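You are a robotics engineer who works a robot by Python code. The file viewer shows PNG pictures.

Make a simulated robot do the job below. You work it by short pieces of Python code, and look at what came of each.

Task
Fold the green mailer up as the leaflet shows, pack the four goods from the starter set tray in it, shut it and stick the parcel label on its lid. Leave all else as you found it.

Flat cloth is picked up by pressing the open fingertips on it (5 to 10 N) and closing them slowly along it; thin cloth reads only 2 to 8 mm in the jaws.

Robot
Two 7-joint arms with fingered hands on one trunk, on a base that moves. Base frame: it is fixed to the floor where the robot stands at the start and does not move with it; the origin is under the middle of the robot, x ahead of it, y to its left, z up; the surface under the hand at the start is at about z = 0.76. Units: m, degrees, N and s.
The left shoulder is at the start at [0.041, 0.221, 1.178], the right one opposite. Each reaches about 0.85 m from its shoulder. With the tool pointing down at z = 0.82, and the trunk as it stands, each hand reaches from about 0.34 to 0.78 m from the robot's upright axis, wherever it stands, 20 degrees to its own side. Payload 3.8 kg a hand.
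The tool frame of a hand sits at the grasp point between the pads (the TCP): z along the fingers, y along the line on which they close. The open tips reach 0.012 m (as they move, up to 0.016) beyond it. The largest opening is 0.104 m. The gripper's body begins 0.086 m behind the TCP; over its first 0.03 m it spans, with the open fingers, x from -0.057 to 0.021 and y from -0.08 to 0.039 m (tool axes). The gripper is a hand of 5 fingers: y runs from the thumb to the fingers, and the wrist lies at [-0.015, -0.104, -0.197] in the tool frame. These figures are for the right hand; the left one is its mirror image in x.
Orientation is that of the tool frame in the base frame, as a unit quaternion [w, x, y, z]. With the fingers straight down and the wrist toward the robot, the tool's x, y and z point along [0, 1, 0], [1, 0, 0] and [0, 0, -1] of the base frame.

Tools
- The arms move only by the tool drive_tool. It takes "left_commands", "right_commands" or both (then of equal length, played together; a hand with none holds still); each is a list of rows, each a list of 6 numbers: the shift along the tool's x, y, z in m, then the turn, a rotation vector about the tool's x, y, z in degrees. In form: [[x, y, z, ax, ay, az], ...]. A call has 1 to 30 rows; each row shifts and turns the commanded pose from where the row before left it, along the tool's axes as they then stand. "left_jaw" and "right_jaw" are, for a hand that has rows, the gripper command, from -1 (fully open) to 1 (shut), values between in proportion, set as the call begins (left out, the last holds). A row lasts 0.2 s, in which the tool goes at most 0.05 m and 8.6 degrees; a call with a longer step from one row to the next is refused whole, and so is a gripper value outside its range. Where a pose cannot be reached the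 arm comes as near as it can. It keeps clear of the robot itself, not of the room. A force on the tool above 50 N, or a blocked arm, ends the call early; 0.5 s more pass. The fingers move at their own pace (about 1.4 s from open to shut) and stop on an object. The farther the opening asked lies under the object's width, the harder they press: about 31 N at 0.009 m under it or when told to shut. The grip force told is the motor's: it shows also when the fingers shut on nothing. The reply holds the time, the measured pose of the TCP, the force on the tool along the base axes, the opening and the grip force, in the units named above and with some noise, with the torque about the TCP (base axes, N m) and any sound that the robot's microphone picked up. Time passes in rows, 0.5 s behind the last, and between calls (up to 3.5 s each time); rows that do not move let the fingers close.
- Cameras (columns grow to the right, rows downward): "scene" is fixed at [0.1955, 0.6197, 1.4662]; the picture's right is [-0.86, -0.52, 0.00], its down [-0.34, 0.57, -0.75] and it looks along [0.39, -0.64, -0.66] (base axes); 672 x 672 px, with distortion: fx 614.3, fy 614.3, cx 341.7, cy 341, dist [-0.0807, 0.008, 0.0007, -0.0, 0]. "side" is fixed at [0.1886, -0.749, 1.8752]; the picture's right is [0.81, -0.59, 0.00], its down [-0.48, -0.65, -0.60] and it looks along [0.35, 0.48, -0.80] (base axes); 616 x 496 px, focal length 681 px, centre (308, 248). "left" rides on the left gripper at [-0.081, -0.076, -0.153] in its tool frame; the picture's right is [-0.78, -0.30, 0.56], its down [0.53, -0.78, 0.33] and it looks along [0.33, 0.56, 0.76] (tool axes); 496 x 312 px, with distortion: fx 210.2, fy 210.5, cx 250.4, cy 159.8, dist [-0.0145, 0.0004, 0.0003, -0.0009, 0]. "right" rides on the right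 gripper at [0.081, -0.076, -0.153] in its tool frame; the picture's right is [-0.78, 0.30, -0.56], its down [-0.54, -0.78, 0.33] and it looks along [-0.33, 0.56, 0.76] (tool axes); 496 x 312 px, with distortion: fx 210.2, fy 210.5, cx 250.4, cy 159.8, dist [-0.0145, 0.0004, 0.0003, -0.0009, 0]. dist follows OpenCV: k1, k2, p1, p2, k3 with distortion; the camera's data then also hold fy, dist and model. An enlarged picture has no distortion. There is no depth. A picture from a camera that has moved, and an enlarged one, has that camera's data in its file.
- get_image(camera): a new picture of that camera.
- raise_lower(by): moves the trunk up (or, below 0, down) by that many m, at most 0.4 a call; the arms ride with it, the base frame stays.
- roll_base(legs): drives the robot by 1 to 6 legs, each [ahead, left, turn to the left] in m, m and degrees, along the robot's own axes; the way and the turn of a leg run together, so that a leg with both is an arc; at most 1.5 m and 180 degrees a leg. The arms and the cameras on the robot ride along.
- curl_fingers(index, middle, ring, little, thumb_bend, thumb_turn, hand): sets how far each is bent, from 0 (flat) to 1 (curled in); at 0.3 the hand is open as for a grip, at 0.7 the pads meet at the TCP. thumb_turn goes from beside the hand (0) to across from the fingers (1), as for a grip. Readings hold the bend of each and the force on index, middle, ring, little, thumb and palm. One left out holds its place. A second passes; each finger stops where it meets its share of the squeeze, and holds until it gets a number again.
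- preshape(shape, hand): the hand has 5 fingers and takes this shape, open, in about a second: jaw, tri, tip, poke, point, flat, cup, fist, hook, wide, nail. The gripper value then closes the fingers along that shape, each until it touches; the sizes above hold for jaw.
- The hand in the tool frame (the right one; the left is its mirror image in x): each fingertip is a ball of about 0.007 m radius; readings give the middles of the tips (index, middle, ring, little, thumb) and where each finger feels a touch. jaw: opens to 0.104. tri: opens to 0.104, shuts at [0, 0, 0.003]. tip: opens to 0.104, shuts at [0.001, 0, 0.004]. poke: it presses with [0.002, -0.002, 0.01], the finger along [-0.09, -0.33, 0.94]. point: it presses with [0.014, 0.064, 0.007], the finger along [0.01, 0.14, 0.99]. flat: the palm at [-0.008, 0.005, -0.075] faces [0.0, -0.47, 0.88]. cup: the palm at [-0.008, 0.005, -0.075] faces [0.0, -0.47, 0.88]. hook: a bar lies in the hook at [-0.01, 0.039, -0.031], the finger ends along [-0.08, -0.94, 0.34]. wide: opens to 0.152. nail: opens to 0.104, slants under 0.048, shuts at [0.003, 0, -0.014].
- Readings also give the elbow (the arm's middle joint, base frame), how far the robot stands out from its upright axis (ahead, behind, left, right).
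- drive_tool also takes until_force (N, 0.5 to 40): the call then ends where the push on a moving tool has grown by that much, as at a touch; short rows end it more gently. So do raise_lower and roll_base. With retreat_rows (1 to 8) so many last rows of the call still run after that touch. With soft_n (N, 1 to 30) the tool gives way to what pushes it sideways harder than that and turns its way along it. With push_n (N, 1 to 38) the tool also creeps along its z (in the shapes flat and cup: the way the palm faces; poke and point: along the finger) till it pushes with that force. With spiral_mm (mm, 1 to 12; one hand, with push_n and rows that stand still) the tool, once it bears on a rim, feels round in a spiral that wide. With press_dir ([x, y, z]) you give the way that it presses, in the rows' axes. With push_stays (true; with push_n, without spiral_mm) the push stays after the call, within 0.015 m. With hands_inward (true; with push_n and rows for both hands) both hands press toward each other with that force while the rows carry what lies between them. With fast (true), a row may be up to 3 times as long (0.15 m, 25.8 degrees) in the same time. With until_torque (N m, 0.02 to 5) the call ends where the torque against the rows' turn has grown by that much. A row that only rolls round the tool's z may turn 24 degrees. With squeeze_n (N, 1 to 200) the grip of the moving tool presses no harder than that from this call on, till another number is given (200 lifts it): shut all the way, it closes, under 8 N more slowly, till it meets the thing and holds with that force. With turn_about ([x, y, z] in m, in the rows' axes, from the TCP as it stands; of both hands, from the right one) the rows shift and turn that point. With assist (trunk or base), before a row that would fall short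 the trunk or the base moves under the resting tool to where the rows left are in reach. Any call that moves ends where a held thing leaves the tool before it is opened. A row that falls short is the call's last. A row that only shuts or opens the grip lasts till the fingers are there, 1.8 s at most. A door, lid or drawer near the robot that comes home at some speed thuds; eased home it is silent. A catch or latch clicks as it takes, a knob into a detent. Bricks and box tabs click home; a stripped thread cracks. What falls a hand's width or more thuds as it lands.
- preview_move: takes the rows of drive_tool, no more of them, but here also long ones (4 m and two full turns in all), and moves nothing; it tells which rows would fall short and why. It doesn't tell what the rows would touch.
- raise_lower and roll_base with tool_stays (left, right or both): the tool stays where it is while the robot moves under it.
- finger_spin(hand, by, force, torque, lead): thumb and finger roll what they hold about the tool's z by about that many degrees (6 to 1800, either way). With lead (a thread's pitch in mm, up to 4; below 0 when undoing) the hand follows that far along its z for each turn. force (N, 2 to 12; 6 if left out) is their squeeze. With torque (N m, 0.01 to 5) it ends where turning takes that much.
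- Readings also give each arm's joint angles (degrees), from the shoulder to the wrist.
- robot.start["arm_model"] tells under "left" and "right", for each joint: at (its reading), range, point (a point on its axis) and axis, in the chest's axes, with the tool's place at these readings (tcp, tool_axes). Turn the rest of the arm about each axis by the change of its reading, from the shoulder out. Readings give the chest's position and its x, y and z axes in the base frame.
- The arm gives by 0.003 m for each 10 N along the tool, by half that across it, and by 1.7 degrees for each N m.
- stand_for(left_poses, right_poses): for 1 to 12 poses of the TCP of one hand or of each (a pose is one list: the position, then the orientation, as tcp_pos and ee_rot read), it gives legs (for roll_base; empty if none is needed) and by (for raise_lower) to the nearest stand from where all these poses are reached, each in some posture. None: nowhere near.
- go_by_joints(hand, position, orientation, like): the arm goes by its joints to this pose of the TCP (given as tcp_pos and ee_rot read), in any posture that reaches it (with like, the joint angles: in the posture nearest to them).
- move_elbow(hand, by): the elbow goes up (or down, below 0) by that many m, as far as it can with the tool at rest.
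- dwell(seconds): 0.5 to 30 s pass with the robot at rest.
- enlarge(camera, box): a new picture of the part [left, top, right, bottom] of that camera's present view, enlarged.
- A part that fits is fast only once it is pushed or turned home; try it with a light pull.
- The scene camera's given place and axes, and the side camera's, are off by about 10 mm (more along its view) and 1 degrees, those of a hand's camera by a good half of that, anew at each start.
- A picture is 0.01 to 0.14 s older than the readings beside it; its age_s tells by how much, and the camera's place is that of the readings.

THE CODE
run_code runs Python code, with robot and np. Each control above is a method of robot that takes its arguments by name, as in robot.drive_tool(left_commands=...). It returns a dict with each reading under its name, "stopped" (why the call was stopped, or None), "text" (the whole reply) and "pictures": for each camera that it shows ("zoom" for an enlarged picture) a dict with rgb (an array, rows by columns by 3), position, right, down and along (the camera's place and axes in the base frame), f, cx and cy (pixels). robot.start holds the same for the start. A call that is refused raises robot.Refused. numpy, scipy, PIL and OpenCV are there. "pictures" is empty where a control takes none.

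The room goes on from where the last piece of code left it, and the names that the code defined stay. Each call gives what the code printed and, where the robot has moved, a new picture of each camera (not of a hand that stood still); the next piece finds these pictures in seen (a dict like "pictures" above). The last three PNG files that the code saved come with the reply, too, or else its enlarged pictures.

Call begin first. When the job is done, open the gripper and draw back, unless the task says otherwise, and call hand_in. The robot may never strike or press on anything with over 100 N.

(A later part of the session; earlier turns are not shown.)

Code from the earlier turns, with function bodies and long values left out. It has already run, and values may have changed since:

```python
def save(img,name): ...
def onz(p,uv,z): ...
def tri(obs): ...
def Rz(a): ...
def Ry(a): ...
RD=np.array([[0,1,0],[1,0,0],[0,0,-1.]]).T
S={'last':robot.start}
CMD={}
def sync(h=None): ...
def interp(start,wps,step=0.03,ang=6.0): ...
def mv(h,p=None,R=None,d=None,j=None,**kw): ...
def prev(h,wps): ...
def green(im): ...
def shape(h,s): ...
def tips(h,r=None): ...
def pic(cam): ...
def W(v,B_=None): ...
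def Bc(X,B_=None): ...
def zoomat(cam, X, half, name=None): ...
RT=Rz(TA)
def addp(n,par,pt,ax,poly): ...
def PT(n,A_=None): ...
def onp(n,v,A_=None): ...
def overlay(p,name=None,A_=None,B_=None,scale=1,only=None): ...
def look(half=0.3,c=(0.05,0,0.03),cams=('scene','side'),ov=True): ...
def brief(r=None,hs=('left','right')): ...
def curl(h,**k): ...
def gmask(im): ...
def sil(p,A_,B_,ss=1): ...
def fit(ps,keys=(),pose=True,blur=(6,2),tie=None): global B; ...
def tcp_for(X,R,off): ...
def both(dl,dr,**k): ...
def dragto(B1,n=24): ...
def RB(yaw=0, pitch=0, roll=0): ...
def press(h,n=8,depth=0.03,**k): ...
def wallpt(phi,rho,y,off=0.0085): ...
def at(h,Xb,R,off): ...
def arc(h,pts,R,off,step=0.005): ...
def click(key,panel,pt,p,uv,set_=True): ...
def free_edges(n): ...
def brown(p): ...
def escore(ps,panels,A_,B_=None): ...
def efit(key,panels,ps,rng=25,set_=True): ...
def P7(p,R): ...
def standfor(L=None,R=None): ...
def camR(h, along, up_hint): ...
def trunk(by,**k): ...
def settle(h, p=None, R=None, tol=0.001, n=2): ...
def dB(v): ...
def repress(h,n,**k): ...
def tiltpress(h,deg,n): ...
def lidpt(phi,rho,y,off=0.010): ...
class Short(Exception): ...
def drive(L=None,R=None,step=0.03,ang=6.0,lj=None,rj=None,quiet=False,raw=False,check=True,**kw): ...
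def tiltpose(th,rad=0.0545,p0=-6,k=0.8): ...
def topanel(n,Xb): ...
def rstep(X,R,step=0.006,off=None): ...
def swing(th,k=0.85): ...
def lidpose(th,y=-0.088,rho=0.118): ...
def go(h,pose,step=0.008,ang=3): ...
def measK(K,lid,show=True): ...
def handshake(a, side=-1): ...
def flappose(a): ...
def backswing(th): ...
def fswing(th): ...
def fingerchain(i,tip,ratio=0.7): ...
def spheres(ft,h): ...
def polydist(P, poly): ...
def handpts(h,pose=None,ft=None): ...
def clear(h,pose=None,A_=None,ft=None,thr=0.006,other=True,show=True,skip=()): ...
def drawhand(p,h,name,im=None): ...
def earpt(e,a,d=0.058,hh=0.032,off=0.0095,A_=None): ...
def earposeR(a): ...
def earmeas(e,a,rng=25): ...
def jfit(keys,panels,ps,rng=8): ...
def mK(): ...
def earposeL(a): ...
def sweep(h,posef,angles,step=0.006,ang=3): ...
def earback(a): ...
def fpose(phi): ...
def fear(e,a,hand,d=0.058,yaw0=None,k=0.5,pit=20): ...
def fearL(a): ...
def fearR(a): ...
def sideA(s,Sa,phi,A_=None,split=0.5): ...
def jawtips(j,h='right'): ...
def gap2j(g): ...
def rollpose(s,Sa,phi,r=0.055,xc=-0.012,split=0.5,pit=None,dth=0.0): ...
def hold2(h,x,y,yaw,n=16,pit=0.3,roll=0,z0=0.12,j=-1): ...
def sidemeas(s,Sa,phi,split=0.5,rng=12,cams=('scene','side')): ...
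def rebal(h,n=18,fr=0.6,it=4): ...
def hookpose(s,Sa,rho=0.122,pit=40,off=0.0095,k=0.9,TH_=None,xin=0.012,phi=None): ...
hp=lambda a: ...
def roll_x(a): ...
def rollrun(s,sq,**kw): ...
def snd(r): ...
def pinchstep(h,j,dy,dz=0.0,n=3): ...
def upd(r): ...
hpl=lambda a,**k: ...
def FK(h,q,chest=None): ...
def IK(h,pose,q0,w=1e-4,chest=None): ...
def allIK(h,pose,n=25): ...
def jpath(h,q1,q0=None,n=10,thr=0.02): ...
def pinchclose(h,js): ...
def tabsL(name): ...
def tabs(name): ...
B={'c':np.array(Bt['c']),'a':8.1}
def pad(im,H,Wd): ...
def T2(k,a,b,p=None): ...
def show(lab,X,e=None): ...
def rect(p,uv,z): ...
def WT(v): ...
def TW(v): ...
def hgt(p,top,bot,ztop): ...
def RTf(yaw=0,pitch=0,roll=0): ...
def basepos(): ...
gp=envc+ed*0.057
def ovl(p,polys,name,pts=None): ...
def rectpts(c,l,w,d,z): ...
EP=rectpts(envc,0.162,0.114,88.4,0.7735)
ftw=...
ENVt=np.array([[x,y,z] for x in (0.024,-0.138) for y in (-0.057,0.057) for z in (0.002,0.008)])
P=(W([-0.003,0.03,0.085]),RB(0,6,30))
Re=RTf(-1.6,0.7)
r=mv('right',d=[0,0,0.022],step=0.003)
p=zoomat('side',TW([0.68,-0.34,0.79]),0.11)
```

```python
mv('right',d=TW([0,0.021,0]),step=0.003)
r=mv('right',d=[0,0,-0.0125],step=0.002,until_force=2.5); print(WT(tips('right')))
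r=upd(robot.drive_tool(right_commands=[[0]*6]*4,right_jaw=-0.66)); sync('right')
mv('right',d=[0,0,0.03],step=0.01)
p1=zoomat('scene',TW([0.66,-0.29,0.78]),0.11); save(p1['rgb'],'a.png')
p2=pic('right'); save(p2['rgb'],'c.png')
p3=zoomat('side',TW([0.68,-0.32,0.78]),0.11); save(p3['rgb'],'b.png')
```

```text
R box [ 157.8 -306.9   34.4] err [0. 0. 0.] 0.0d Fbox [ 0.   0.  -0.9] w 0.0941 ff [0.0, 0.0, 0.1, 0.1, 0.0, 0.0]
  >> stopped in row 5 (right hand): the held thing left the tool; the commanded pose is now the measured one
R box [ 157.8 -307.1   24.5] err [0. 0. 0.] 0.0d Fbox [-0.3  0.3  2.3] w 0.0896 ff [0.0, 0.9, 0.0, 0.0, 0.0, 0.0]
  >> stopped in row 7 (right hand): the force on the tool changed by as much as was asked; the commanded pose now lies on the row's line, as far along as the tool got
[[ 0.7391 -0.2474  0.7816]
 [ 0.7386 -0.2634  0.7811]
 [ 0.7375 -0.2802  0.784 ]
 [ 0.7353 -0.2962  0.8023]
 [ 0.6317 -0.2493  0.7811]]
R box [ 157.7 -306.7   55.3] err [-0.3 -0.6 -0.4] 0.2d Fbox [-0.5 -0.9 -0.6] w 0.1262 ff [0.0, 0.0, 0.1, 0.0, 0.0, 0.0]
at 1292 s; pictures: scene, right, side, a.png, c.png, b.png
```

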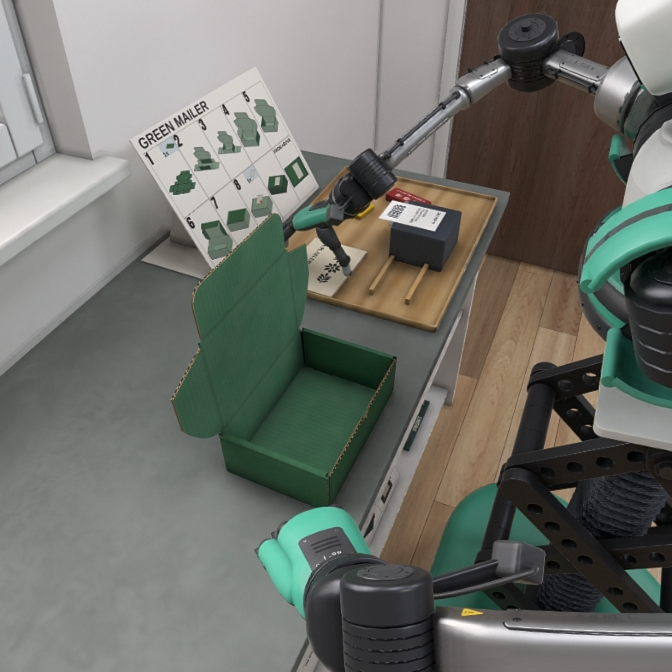

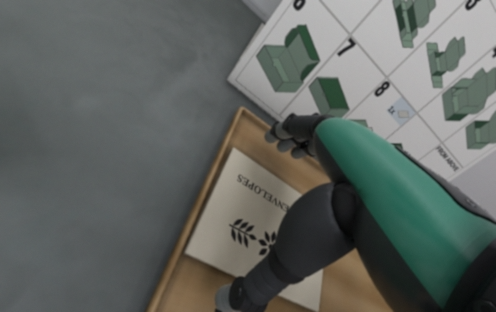

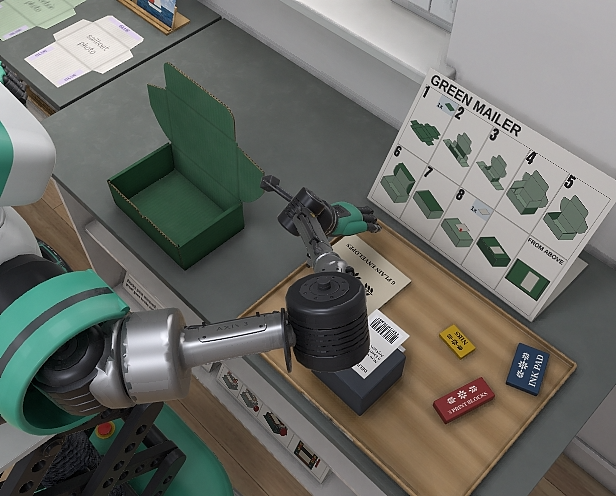

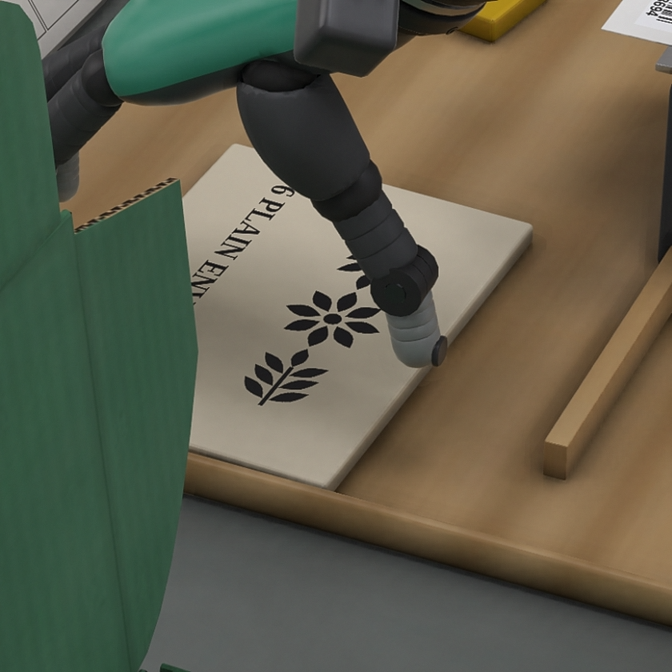

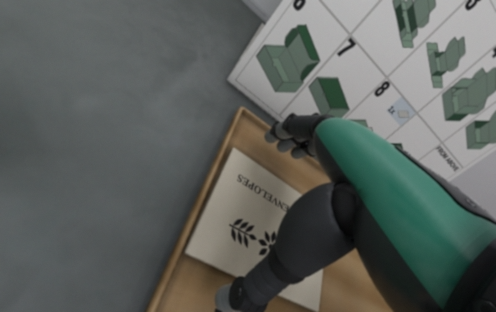

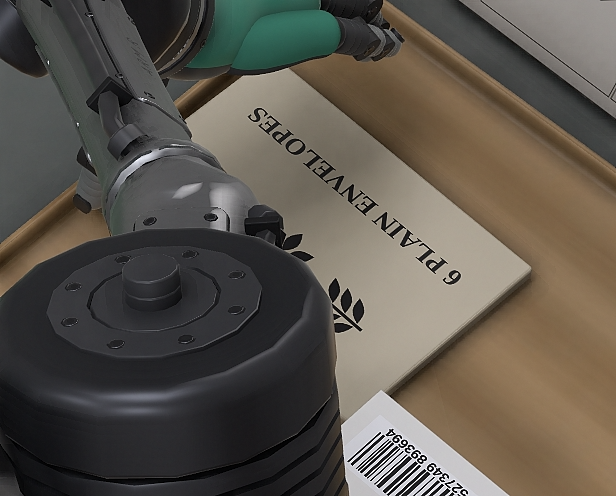

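```python
print(WT(onz(p1,np.array([(236,143),(533,226),(330,488)],float),0.7735)))
print(WT(onz(p3,np.array([(532,266),(290,68)],float),0.7735)))
print(WT(onz(p2,np.array([(233,148),(185,253),(317,310)],float),0.7735)))
```

```text
[[ 0.7444 -0.3935  0.7735]
 [ 0.6282 -0.3873  0.7735]
 [ 0.6338 -0.2248  0.7735]]
[[ 0.7465 -0.3925  0.7735]
 [ 0.7529 -0.2415  0.7735]]
[[ 0.7512 -0.2301  0.7735]
 [ 0.6361 -0.2257  0.7735]
 [ 0.6306 -0.3849  0.7735]]
at 1292 s; pictures: none, as the robot has not moved
```

```python
def movebox(h,Bt,x=-0.01,zin=0.035):
    global B
    sg=1 if h=='left' else -1; R=RB(-sg*97,0)
    p_hi=(W([x,sg*0.115,0.125]),R); p_lo=(W([x,sg*0.115,zin]),R)
    pb=Bc(p_lo[0]); pt=(W(pb,Bt),Rz(Bt['a']-B['a'])@R)
    t=prev(h,interp(CMD[h],[p_hi],0.05,10)+[p_lo,pt,(pt[0]+[0,0,0.1],pt[1])])
    if 'fall short' in t: print(t[:300]); return False
    for q in interp(CMD[h],[p_hi],0.04,10):
        s_=clear(h,q,thr=0.012,show=False)
        if s_: print('clr',s_); return False
    drive(**{h[0].upper():[p_hi],h[0]+'j':0.25}); sync(h)
    drive(**{h[0].upper():[p_lo]},step=0.012,squeeze_n=12)
    pinchstep(h,0.7,0,0); pinchstep(h,1.0,0,0)
    drive(**{h[0].upper():[pt]},step=0.008,ang=1)
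    B={'c':np.array(Bt['c']),'a':Bt['a']}
    pinchstep(h,0.7,0,0); pinchstep(h,0.25,0,0)
    mv(h,d=[0,0,0.1],step=0.02); return True
ok=movebox('left',{'c':TW([0.535,0.16,0.76]),'a':8.1})
if ok:
    bp=basepos(); drive(L=[(TW([bp[0]+0.27,bp[1]+0.50,0.95]),RTf(-60,5))])
    ps=[zoomat(c,W([0.03,0,0.08]),0.25) for c in ('scene','side')]
    fit(ps,keys=('K','lid')); overlay(ps[0],'b.png'); overlay(ps[1],'c.png')
```

```text
L box [ -9.3 113.7 125.8] err [ 0.8 -1.2  0.8] 0.2d Fbox [ 0.1 -0.4 -0.5] w 0.0384 ff [0.0, 0.1, 0.1, 0.0, 0.1, 0.1]
L box [-11.4 116.6  33.8] err [-1.6  1.5 -1.2] 0.0d Fbox [-0.3  0.4  1.3] w 0.0384 ff [0.0, 0.1, 0.1, 0.0, 0.1, 0.1]
j 0.7 w 0.0156 [0.0, 0.0, 0.0, 0.1, 0.1, 0.0] [-0.3  0.   0.4] idx [101.9  30.1] th [132.1  31.6] hold [0.0, 0.1]  
j 1.0 w 0.0027 [6.8, 3.1, 2.1, 0.2, 12.1, 0.0] [-1.3  0.1 -0.1] idx [107.3  29.7] th [127.   30.7] hold [0.0, 0.0]  
L box [-18.9 212.9  34.6] err [-0.8 -1.5 -0.4] 0.2d Fbox [ 0.4 -0.3  0.4] w 0.0034 ff [7.4, 2.7, 2.0, 0.0, 11.9, 0.0]
j 0.7 w 0.0134 [0.1, 0.0, 0.0, 0.0, 0.0, 0.0] [ 0.1  0.2 -0.4] idx [99. 30.] th [129.5  32. ] hold [0.0, 0.0]  
j 0.25 w 0.0355 [0.0, 0.0, 0.1, 0.0, 0.0, 0.0] [-0.5 -0.1  0.2] idx [87.7 30.3] th [140.7  31.4] hold [0.0, 0.0]  
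L box [-11.2 115.4 133.2] err [-1.2  0.3 -1.8] 0.3d Fbox [0.6 0.3 0. ] w 0.0355 ff [0.0, 0.0, 0.0, 0.0, 0.1, 0.0]
L box [-157.4  237.9  188.6] err [-1.8  0.9 -1.4] 0.4d Fbox [0.3 0.8 0.6] w 0.0355 ff [0.0, 0.1, 0.0, 0.0, 0.0, 0.0]
B [0.5407 0.1598 0.76  ] 10.98 {'K': np.float64(88.9), 'lid': np.float64(-3.7)}
at 1310 s; pictures: scene, left, side, b.png, c.png
```

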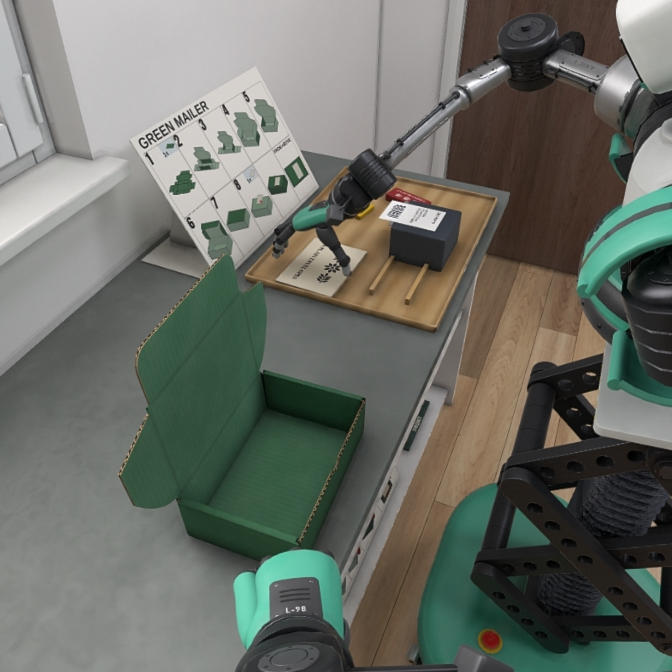

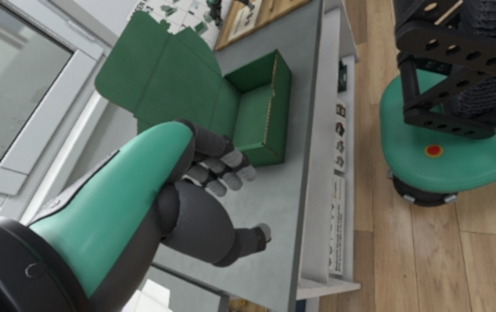

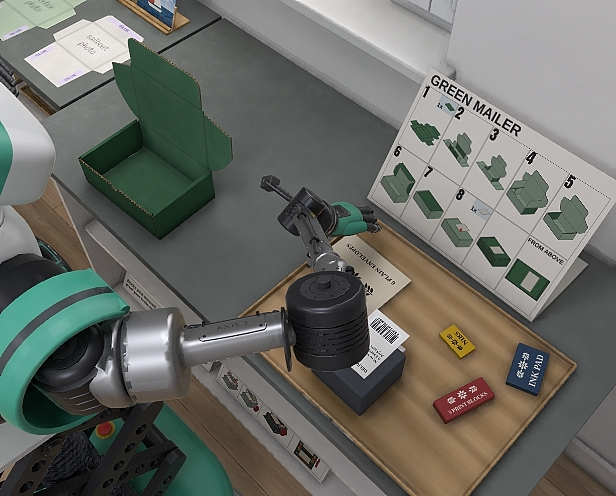

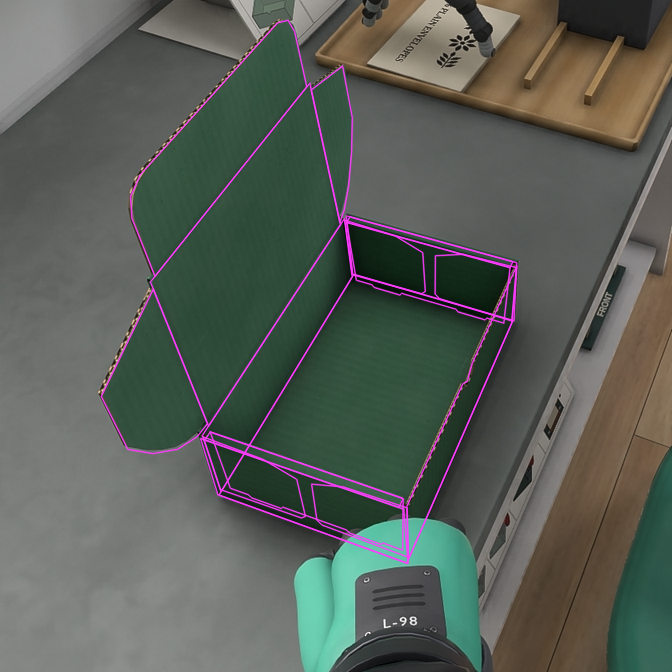

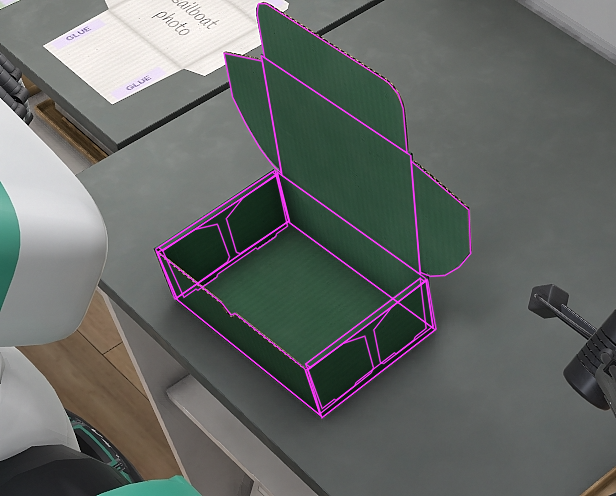

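```python
gp=np.array([0.692,-0.2505]); Re=RTf(-2.0,0.5,1.5)
drive(R=[(TW([gp[0],gp[1],0.80]),Re)],rj=-0.64); sync('right')
drive(R=[(TW([gp[0],gp[1],0.783]),Re)],step=0.01)
r=mv('right',d=[0,0,-0.02],step=0.002,until_force=2.5,quiet=True); print(r.get('right_touch'), WT(tips('right')))
assert WT(tips('right'))[[0,1,4],2].min()<0.7775
r=upd(robot.drive_tool(right_commands=[[0]*6]*8,push_n=4,right_jaw=-0.2,squeeze_n=6)); sync('right'); brief(r,('right',))
p,R=CMD['right']
offs=[(0,0,0.007),(0,-0.001,0.014),(0,0.001,0.019),(0,0.008,0.021),(0,0.018,0.022),(0,0.03,0.023),(0,0.042,0.024),(0,0.053,0.024),(0,0.062,0.023),(0,0.066,0.021),(0,0.066,0.019)]
r=drive(R=[(p+TW(o),R) for o in offs],raw=True,check=False); print(r.get('right_touch'))
r=upd(robot.drive_tool(right_commands=[[0]*6]*4,right_jaw=-0.7)); sync('right')
mv('right',d=[0,0,0.06],step=0.015)
p1=zoomat('scene',TW([0.68,-0.24,0.78]),0.12); save(p1['rgb'],'a.png')
p2=pic('right'); save(p2['rgb'],'c.png')
p3=zoomat('side',TW([0.68,-0.24,0.78]),0.12); save(p3['rgb'],'b.png')
```

```text
R box [ 130.2 -417.5   39.3] err [-0.3 -0.2 -0.7] 0.2d Fbox [ 0.6 -0.2  0.6] w 0.1252 ff [0.0, 0.0, 0.0, 0.0, 0.0, 0.0]
R box [ 129.8 -418.1   23.3] err [-0.6 -0.9  0.3] 0.4d Fbox [0.2 0.1 0.3] w 0.1251 ff [0.0, 0.1, 0.0, 0.0, 0.1, 0.0]
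[None, [-0.0155, 0.0729, 0.0052], None, None, None] [[ 0.7609 -0.2468  0.7756]
 [ 0.7604 -0.2636  0.7732]
 [ 0.7607 -0.28    0.7765]
 [ 0.7565 -0.2959  0.7963]
 [ 0.6227 -0.2462  0.7745]]
R box [ 130.5 -416.5   13.3] err [0. 0. 0.] 0.0d Fbox [-0.3  0.9  4. ] w 0.1085 ff [5.0, 2.6, 0.5, 0.1, 6.0, 0.0]
R box [ 133.3 -350.4   31.1] err [-0.5  0.2 -1.2] 0.5d Fbox [ 0.2 -0.6 -0.4] w 0.1105 ff [5.3, 1.4, 0.0, 0.0, 6.9, 0.0]
[[0.0061, 0.0586, 0.0008], [-0.0109, 0.0586, 0.003], None, None, [-0.0011, -0.058, -0.0012]]
R box [ 133.2 -351.5   90.8] err [ 0.1 -1.3  0. ] 0.2d Fbox [-0.1 -0.2 -0.2] w 0.1291 ff [0.0, 0.0, 0.0, 0.0, 0.0, 0.0]
at 1322 s; pictures: scene, right, side, a.png, c.png, b.png
```

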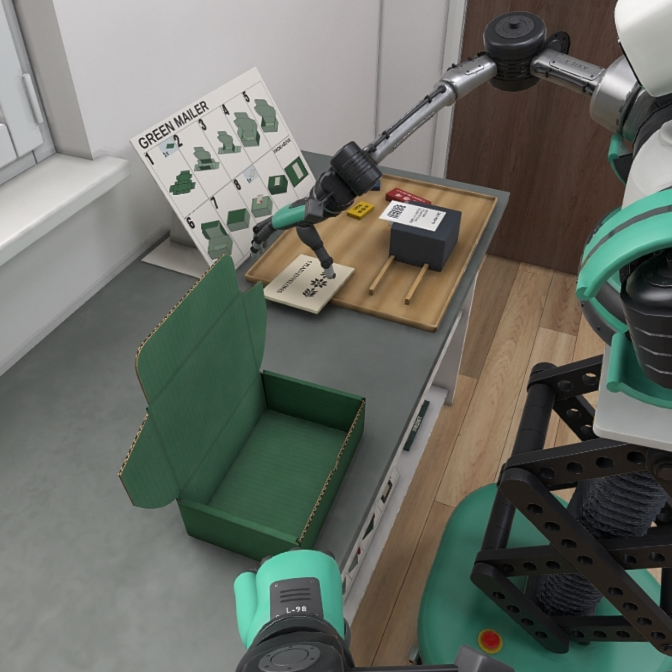

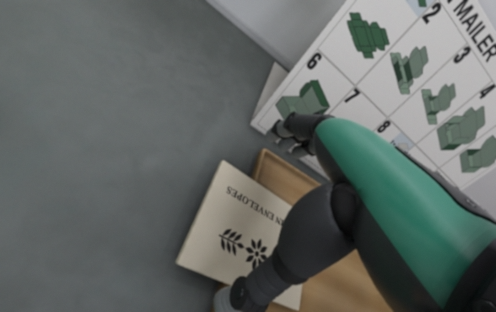

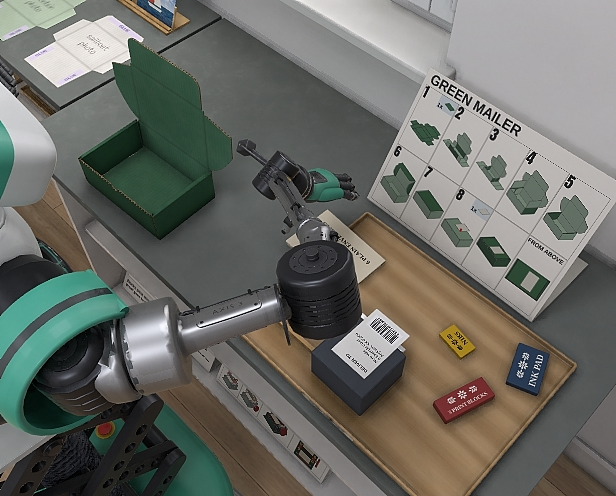

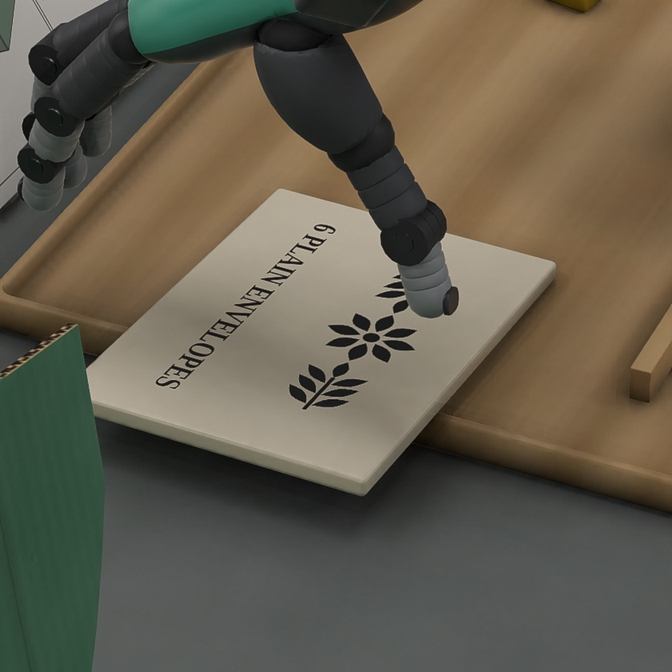

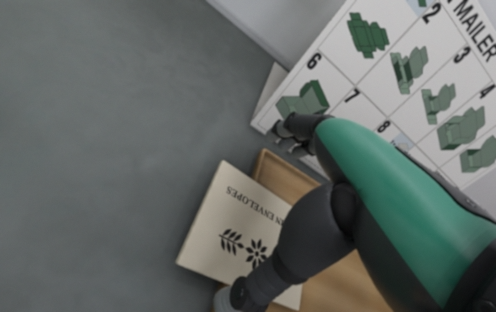

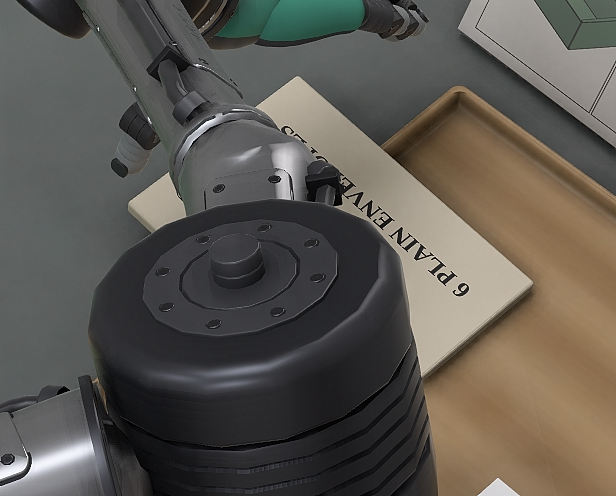

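```python
NL,e=tri([(p1,(362,484)),(p3,(128,204)),(p2,(176,262))]); show('near left',NL,e)
FR,e=tri([(p1,(279,188)),(p3,(534,284))]); show('far right',FR,e)
FL,e=tri([(p3,(299,76)),(p2,(224,160))]); show('far left',FL,e)
NR=onz(p1,np.array([(556,263)],float),FR[2])[0]; show('near right',NR)
def hclr(h,pose,ft,boxes,thr=0.006,show_=True):
    n,C,r=spheres(ft,h); p,R=pose; X=C@R.T+p; res={}
    for k,(c,Rb,hs) in boxes.items():
        q=np.abs((X-c)@Rb)-hs; d=np.linalg.norm(np.maximum(q,0),axis=1)+np.minimum(q.max(1),0)-r
        for nn,dd in zip(n,d):
            if dd<thr: res[(k,nn)]=min(res.get((k,nn),1),dd)
    s=' '.join('%s/%s %.0f'%(a,b,v*1000) for (a,b),v in sorted(res.items(),key=lambda t:t[1])[:10])
    if show_: print('   hclr:',s)
    return s
def tbox(x0,x1,y0,y1,z0,z1): return (TW([(x0+x1)/2,(y0+y1)/2,(z0+z1)/2]),RT,np.array([x1-x0,y1-y0,z1-z0])/2)
OBS={'table':tbox(0.416,1.056,-0.8,0.511,0.73,0.76),'trayfloor':tbox(0.433,0.815,-0.716,-0.215,0.76,0.7675),
 'rimL':tbox(0.433,0.815,-0.224,-0.215,0.76,0.779),'rimR':tbox(0.433,0.815,-0.716,-0.707,0.76,0.779),'rimN':tbox(0.433,0.441,-0.716,-0.215,0.76,0.779),'rimF':tbox(0.806,0.815,-0.716,-0.215,0.76,0.779),
 'rail1':tbox(0.571,0.579,-0.39,-0.263,0.767,0.78),'rail2':tbox(0.501,0.509,-0.39,-0.263,0.767,0.78),'disp':tbox(0.472,0.585,-0.508,-0.388,0.767,0.85),'label':tbox(0.50,0.625,-0.49,-0.408,0.848,0.852)}
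uy=(NL-NR+FL-FR); uy/=np.linalg.norm(uy); ux=(FL-NL+FR-NR); ux-=uy*(ux@uy); ux/=np.linalg.norm(ux); uz=np.cross(ux,uy)
Rpk=np.c_[ux,uy,uz]; cpk=(NL+NR+FL+FR)/4-uz*0.003
print(WT(cpk),WT(ux),WT(uy))
OB=dict(OBS); OB['env']=(cpk,Rpk,np.array([0.057,0.081,0.003]))
def pinchpose(pit,j,yl=0.056,depth=0.013,gap=0.0105,yaw=0):
    ft=jawtips(j); R=Rpk@Rz(yaw)@Ry(-pit)@RD
    X=cpk+Rpk@np.array([-0.057+depth,yl,-0.003-gap]); return (tcp_for(X,R,ft[4]),R),ft
for pit in (45,52,58):
  for j in (0.35,0.55):
    P,ft=pinchpose(pit,j); print(pit,j,np.round(WT(P[0]),3),end=''); hclr('right',P,ft,OB,thr=0.012)
```

```text
near left [ 0.634  -0.1603  0.7877] [0.4 0.5 0.7]
far right [ 0.7462 -0.3272  0.7731] [0. 0.]
far left [ 0.75   -0.1648  0.7891] [0.5 0.5]
near right [ 0.6296 -0.3243  0.7731] 
[ 0.69   -0.2439  0.7778] [ 0.9997 -0.0256  0.0066] [0.0248 0.9953 0.0932]
45 0.35 [ 0.661 -0.188  0.791]   hclr: env/th3 0 table/th3 1 env/th2 3 table/th2 4 env/mid3 10 env/idx3 10
45 0.55 [ 0.657 -0.188  0.787]   hclr: env/th3 1 table/th3 1 env/mid3 2 env/idx3 2 table/th2 3 env/th2 4 env/ring3 6 rimL/ring3 10
52 0.35 [ 0.658 -0.188  0.793]   hclr: table/th2 1 table/th3 1 env/th3 2 rimN/wrist 4 rimL/wrist 4 env/th2 5
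52 0.55 [ 0.655 -0.188  0.788]   hclr: rimN/wrist -0 rimL/wrist -0 table/th2 0 table/th3 0 env/th3 2 env/mid3 6 env/idx3 6 env/th2 6 env/ring3 9 trayfloor/wrist 11
58 0.35 [ 0.655 -0.188  0.794]   hclr: rimN/wrist -16 rimL/wrist -16 trayfloor/wrist -6 table/wrist -1 table/th2 -1 table/th3 -1 env/th3 3 env/th2 6
58 0.55 [ 0.653 -0.188  0.789]   hclr: rimN/wrist -19 rimL/wrist -19 trayfloor/wrist -10 table/wrist -6 table/th2 -2 table/th3 -2 env/th3 3 env/th2 8 env/mid3 8 env/idx3 8
at 1322 s; pictures: none, as the robot has not moved
```

```python
shape('right','jaw')
r=upd(robot.drive_tool(right_commands=[[0]*6]*6,right_jaw=0.4,squeeze_n=5)); ftj=np.array(r['right_fingertips']); print(ftj,r['right_bend'])
def pinchpose(pit,yl=0.062,depth=0.014,zt=0.7695,yaw=0,roll=0):
    R=RTf(-1.5+yaw,pit,roll)
    X=cpk+Rpk@np.array([-0.057+depth,yl,0]); X[2]=zt; return (tcp_for(X,R,ftj[4]),R)
for pit in (36,42,47):
    P=pinchpose(pit,roll=4); print(pit,np.round(WT(P[0]),3),end=''); hclr('right',P,ftj,OB,thr=0.012)
P=pinchpose(42,roll=4); pre=(P[0]+TW([-0.032,0,0]),P[1]); hi=(pre[0]+[0,0,0.05],P[1])
print(prev('right',[hi,pre,P,(P[0]+[0,0,0.17],P[1])])[:300])
q,e=IK('right',P,np.array(S['last']['right_joint angles'])); print(np.round(q),e,WT(FK('right',q)[2]).round(2))
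```

```text
right jaw bend [0.3, 0.3, 0.3, 0.27, 0.34, 0.97] tips [[0.0063, 0.0587, 0.0032], [-0.01, 0.0608, 0.0037], [-0.0279, 0.0597, -0.0001], [-0.0443, 0.06, -0.0209], [0.0013, -0.0599, 0.0006]]
[[ 0.0066  0.0221  0.0041]
 [-0.0116  0.0223  0.0042]
 [-0.0278  0.0231  0.    ]
 [-0.0434  0.0249 -0.0117]
 [ 0.     -0.0227  0.0027]] [0.59, 0.58, 0.58, 0.58, 0.58, 1.0]
36 [ 0.665 -0.182  0.785]   hclr: env/th3 -1 env/th2 -0 env/idx3 0 env/mid3 1 table/th3 2 env/ring3 6 table/th2 7 rimL/ring3 11
42 [ 0.664 -0.182  0.787]   hclr: env/th3 0 env/th2 2 table/th3 2 env/idx3 4 table/th2 5 env/mid3 5 env/ring3 9
47 [ 0.662 -0.182  0.788]   hclr: env/th3 1 table/th3 2 table/th2 3 env/th2 3 env/idx3 7 env/mid3 8
every row is in reach
right fingertips at the last pose, as now bent (base frame): [[0.7, -0.079, 0.969], [0.703, -0.096, 0.968], [0.704, -0.113, 0.971], [0.7, -0.129, 0.98], [0.668, -0.089, 0.939]]
[  87.   30. -129.  104.  -20.  -79.  131.] 4.616924506800045e-06 [[ 0.16 -0.25  1.15]
 [ 0.16 -0.32  1.15]
 [ 0.23 -0.37  1.14]
 [ 0.41 -0.45  1.08]
 [ 0.44 -0.38  1.  ]
 [ 0.45 -0.2   0.86]
 [ 0.51 -0.2   0.85]]
at 1325 s; pictures: scene, right, side
```

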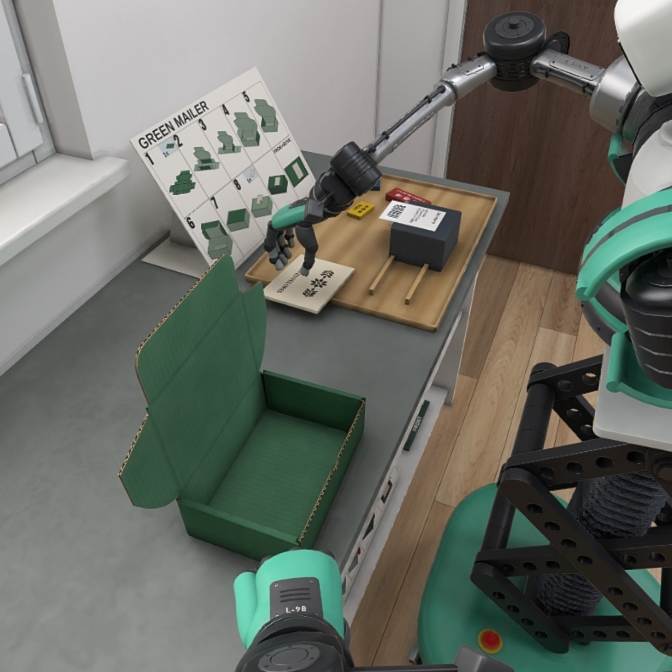

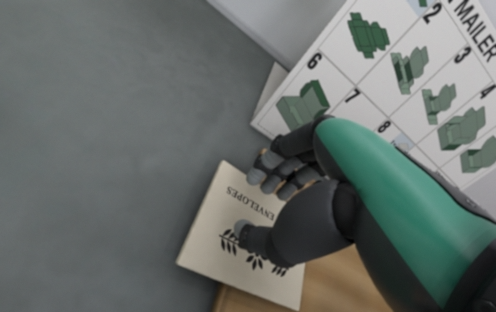

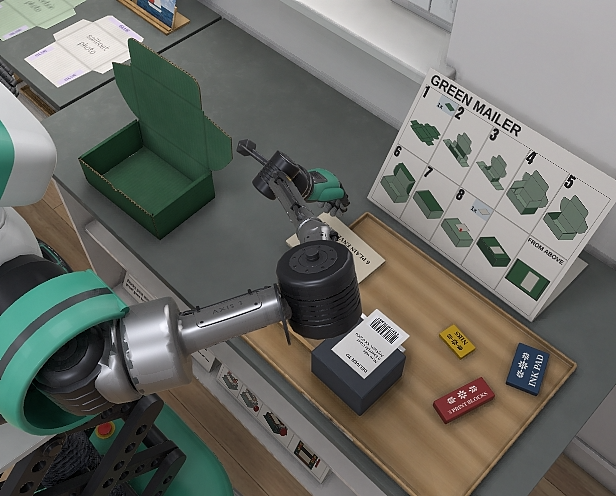

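```python
P=pinchpose(45,roll=4); pre=(P[0]+TW([-0.034,0,0.008]),P[1]); hi=(pre[0]+[0,0,0.05],P[1])
for q in interp(CMD['right'],[hi,pre],0.03,10):
    s_=hclr('right',q,ftj,OB,thr=0.008,show_=False)+clear('right',q,show=False,thr=0.008)
    if s_: print(np.round(WT(q[0]),3),s_)
drive(R=[hi]); sync('right'); drive(R=[pre],step=0.012)
r=mv('right',d=[0,0,-0.014],step=0.001,until_force=1.5); print(r.get('right_touch'),WT(tips('right')))
mv('right',d=[0,0,0.0012]); print(WT(tips('right'))[4])
p=zoomat('scene',TW([0.63,-0.18,0.775]),0.06); save(p['rgb'],'a.png')
p=zoomat('right',TW([0.635,-0.18,0.775]),0.05); save(p['rgb'],'b.png')
```

```text
R box [  70.1 -347.6   86. ] err [-0.2 -2.3  0.5] 0.5d Fbox [-0.8  0.9 -0.5] w 0.0311 ff [0.0, 0.0, 0.1, 0.0, 0.0, 0.0]
R box [  71.7 -344.    34.2] err [ 0.7  1.5 -1.3] 0.3d Fbox [ 1.  -0.2  0.4] w 0.0311 ff [0.0, 0.1, 0.1, 0.0, 0.0, 0.1]
R box [  70.2 -343.5   27.3] err [0. 0. 0.] 0.0d Fbox [-0.2 -0.2  2.2] w 0.0302 ff [0.0, 0.0, 0.0, 0.0, 1.8, 0.1]
  >> stopped in row 12 (right hand): the force on the tool changed by as much as was asked; the commanded pose now lies on the row's line, as far along as the tool got
[None, None, None, None, [0.0034, -0.0256, 0.0125]] [[ 0.6465 -0.1735  0.8003]
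 [ 0.647  -0.1917  0.7995]
 [ 0.6449 -0.2081  0.8022]
 [ 0.6382 -0.2242  0.811 ]
 [ 0.6147 -0.1797  0.7698]]
R box [  71.2 -343.1   27.3] err [ 0.9  0.6 -1.2] 0.0d Fbox [0.2 0.8 2. ] w 0.0318 ff [0.0, 0.0, 0.0, 0.1, 2.1, 0.0]
[ 0.6146 -0.1786  0.7681]
at 1332 s; pictures: scene, right, side, a.png, b.png
```

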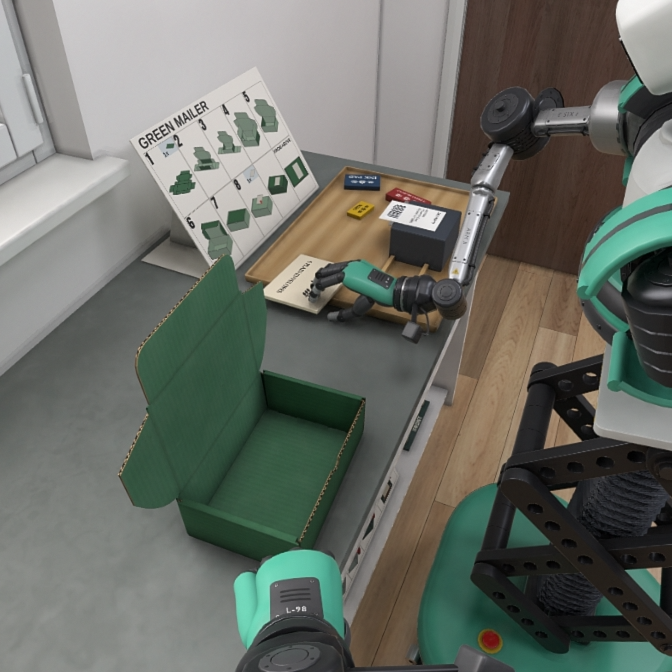

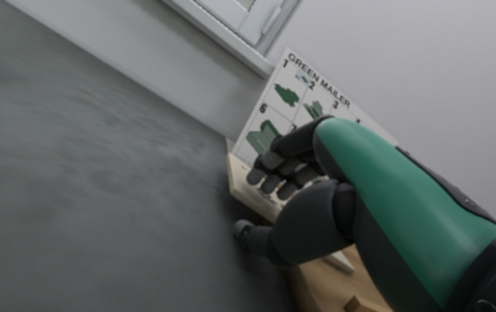

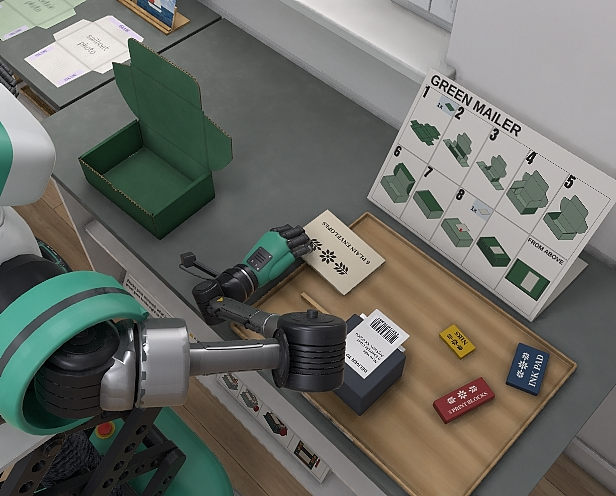

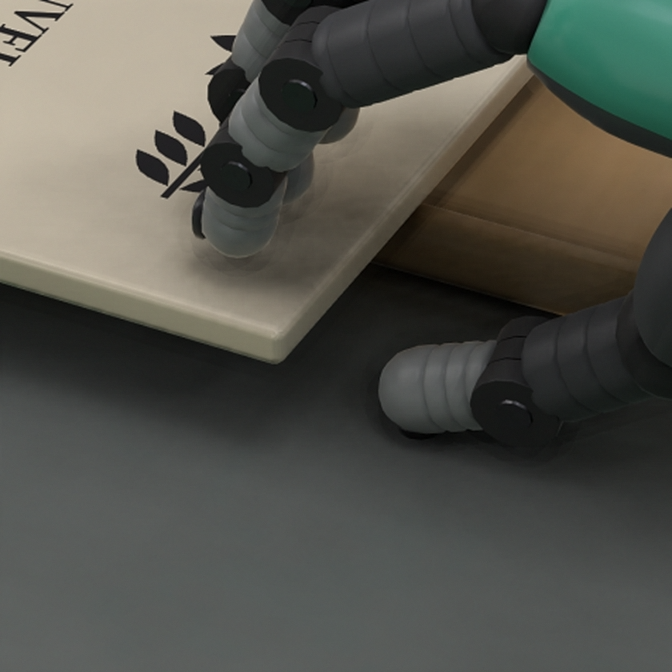

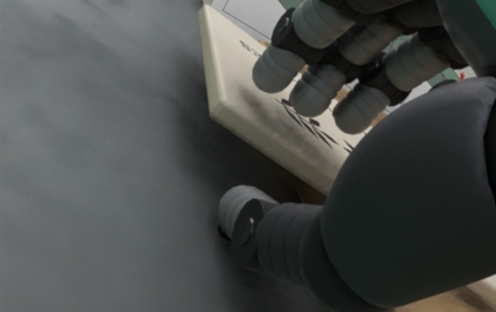

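```python
mv('right',d=[0,0,0.0016])
r=mv('right',d=TW([0.0375,-0.001,0]),step=0.004,until_force=4); print(r.get('right_touch'),WT(tips('right'))[4])
p=zoomat('scene',TW([0.68,-0.22,0.79]),0.11); ovl(p,[np.array([NL,NR,FR,FL])],'a.png')
r=drive(R=[(CMD['right'][0]+[0,0,0.002*i],CMD['right'][1]) for i in (0,0,0,1)],raw=True,rj=0.72,squeeze_n=3); print(r.get('right_touch'))
p=zoomat('scene',TW([0.68,-0.22,0.79]),0.11); ovl(p,[np.array([NL,NR,FR,FL])],'b.png')
```

```text
R box [  72.4 -345.    29.1] err [ 2.5 -1.  -1. ] 0.0d Fbox [ 0.2 -0.2  1. ] w 0.0321 ff [0.0, 0.0, 0.0, 0.0, 0.3, 0.0]
R box [ 110.  -345.7   28.9] err [ 2.2  1.1 -1.2] 0.0d Fbox [-0.2 -0.8  0.2] w 0.0306 ff [0.0, 0.1, 0.1, 0.1, 0.3, 0.1]
None [ 0.6529 -0.1789  0.7701]
R box [ 107.7 -346.2   30. ] err [ 0.1  0.2 -2.1] 0.2d Fbox [-0.1  0.1 -0.1] w 0.0182 ff [0.6, 1.3, 0.1, 0.0, 1.6, 0.1]
[[0.0049, 0.0117, 0.0078], [-0.0072, 0.0138, 0.0118], None, None, [-0.0002, -0.0128, -0.0075]]
at 1337 s; pictures: scene, right, side, a.png, b.png
```

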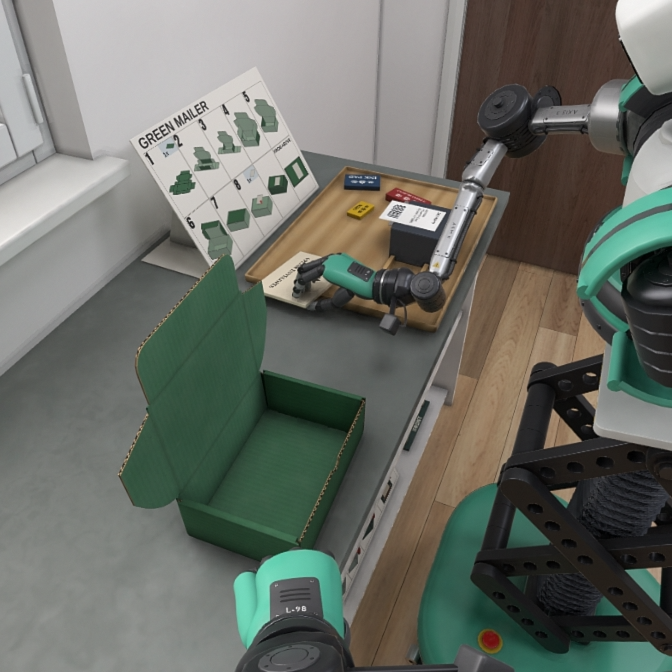

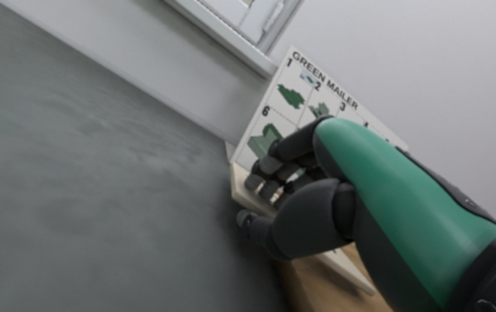

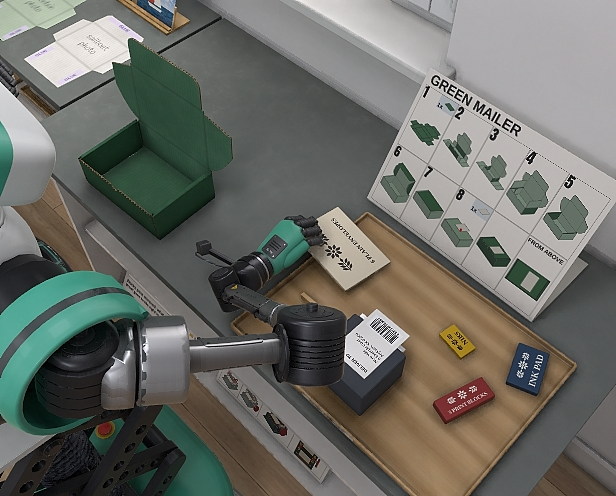

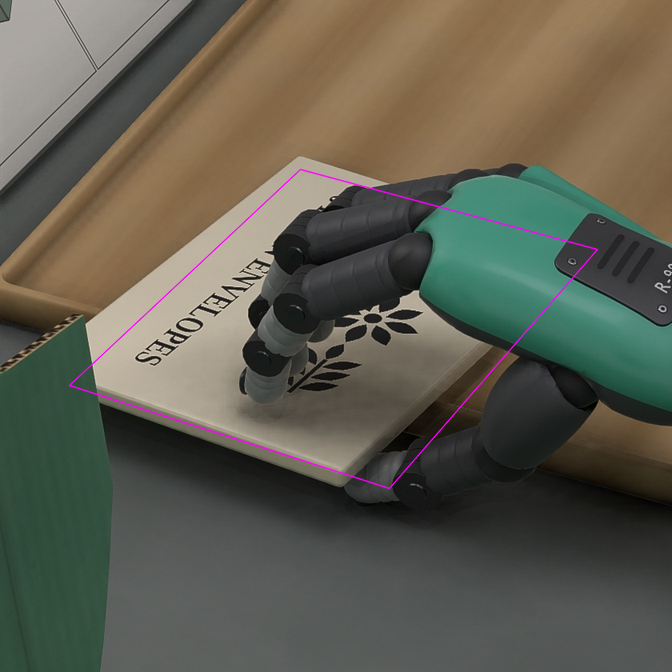

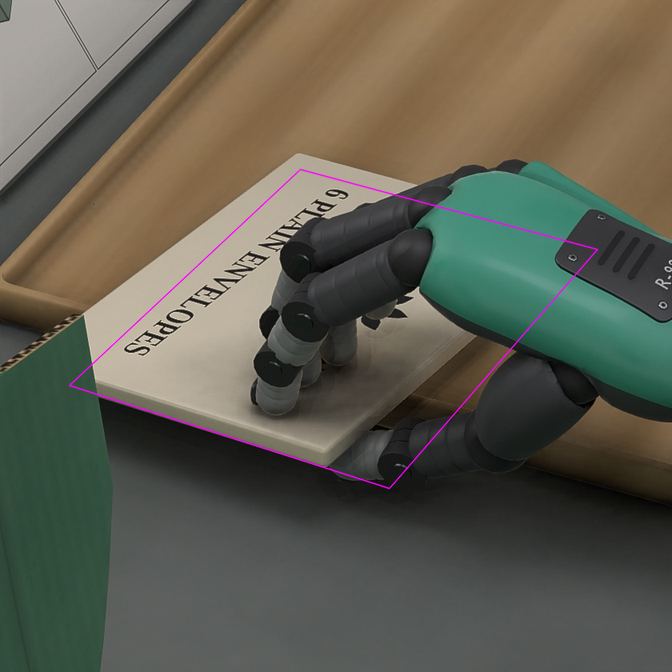

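```python
p0_,R0_=CMD['right']
r=drive(R=[(p0_+TW([0.002,0,0.018]),RTf(-1.5,48,4))],step=0.003,rj=0.85,squeeze_n=4); print(r.get('right_touch'))
r=drive(R=[(p0_+TW([0.007,0,0.042]),RTf(-1.5,55,3))],step=0.004,rj=1.0,squeeze_n=6); print(r.get('right_touch'),r['right_fingertips'])
p=zoomat('scene',TW([0.68,-0.22,0.81]),0.11); save(p['rgb'],'a.png')
p=zoomat('side',TW([0.68,-0.22,0.81]),0.11); save(p['rgb'],'b.png')
```

```text
R box [ 111.3 -345.1   49.6] err [ 1.5  1.7 -0.5] 0.2d Fbox [-0.2  0.4 -0.2] w 0.0134 ff [0.8, 0.1, 0.0, 0.1, 1.0, 0.1]
[[0.0074, 0.0081, 0.0071], None, None, None, [-0.0003, -0.0093, -0.0059]]
R box [ 116.3 -347.1   72.8] err [ 1.8  0.  -1.3] 0.4d Fbox [0.5 0.  0. ] w 0.0107 ff [1.6, 0.7, 0.2, 0.1, 2.7, 0.0]
[[0.006, 0.0058, 0.0038], [-0.0091, 0.0041, 0.0044], None, None, [0.0003, -0.0034, 0.0008]] [[0.0052, 0.0104, 0.0042], [-0.0101, 0.0098, 0.0031], [-0.028, 0.0069, 0.0012], [-0.0417, 0.009, -0.0123], [0.0018, -0.0104, 0.0015]]
at 1341 s; pictures: scene, right, side, a.png, b.png
```

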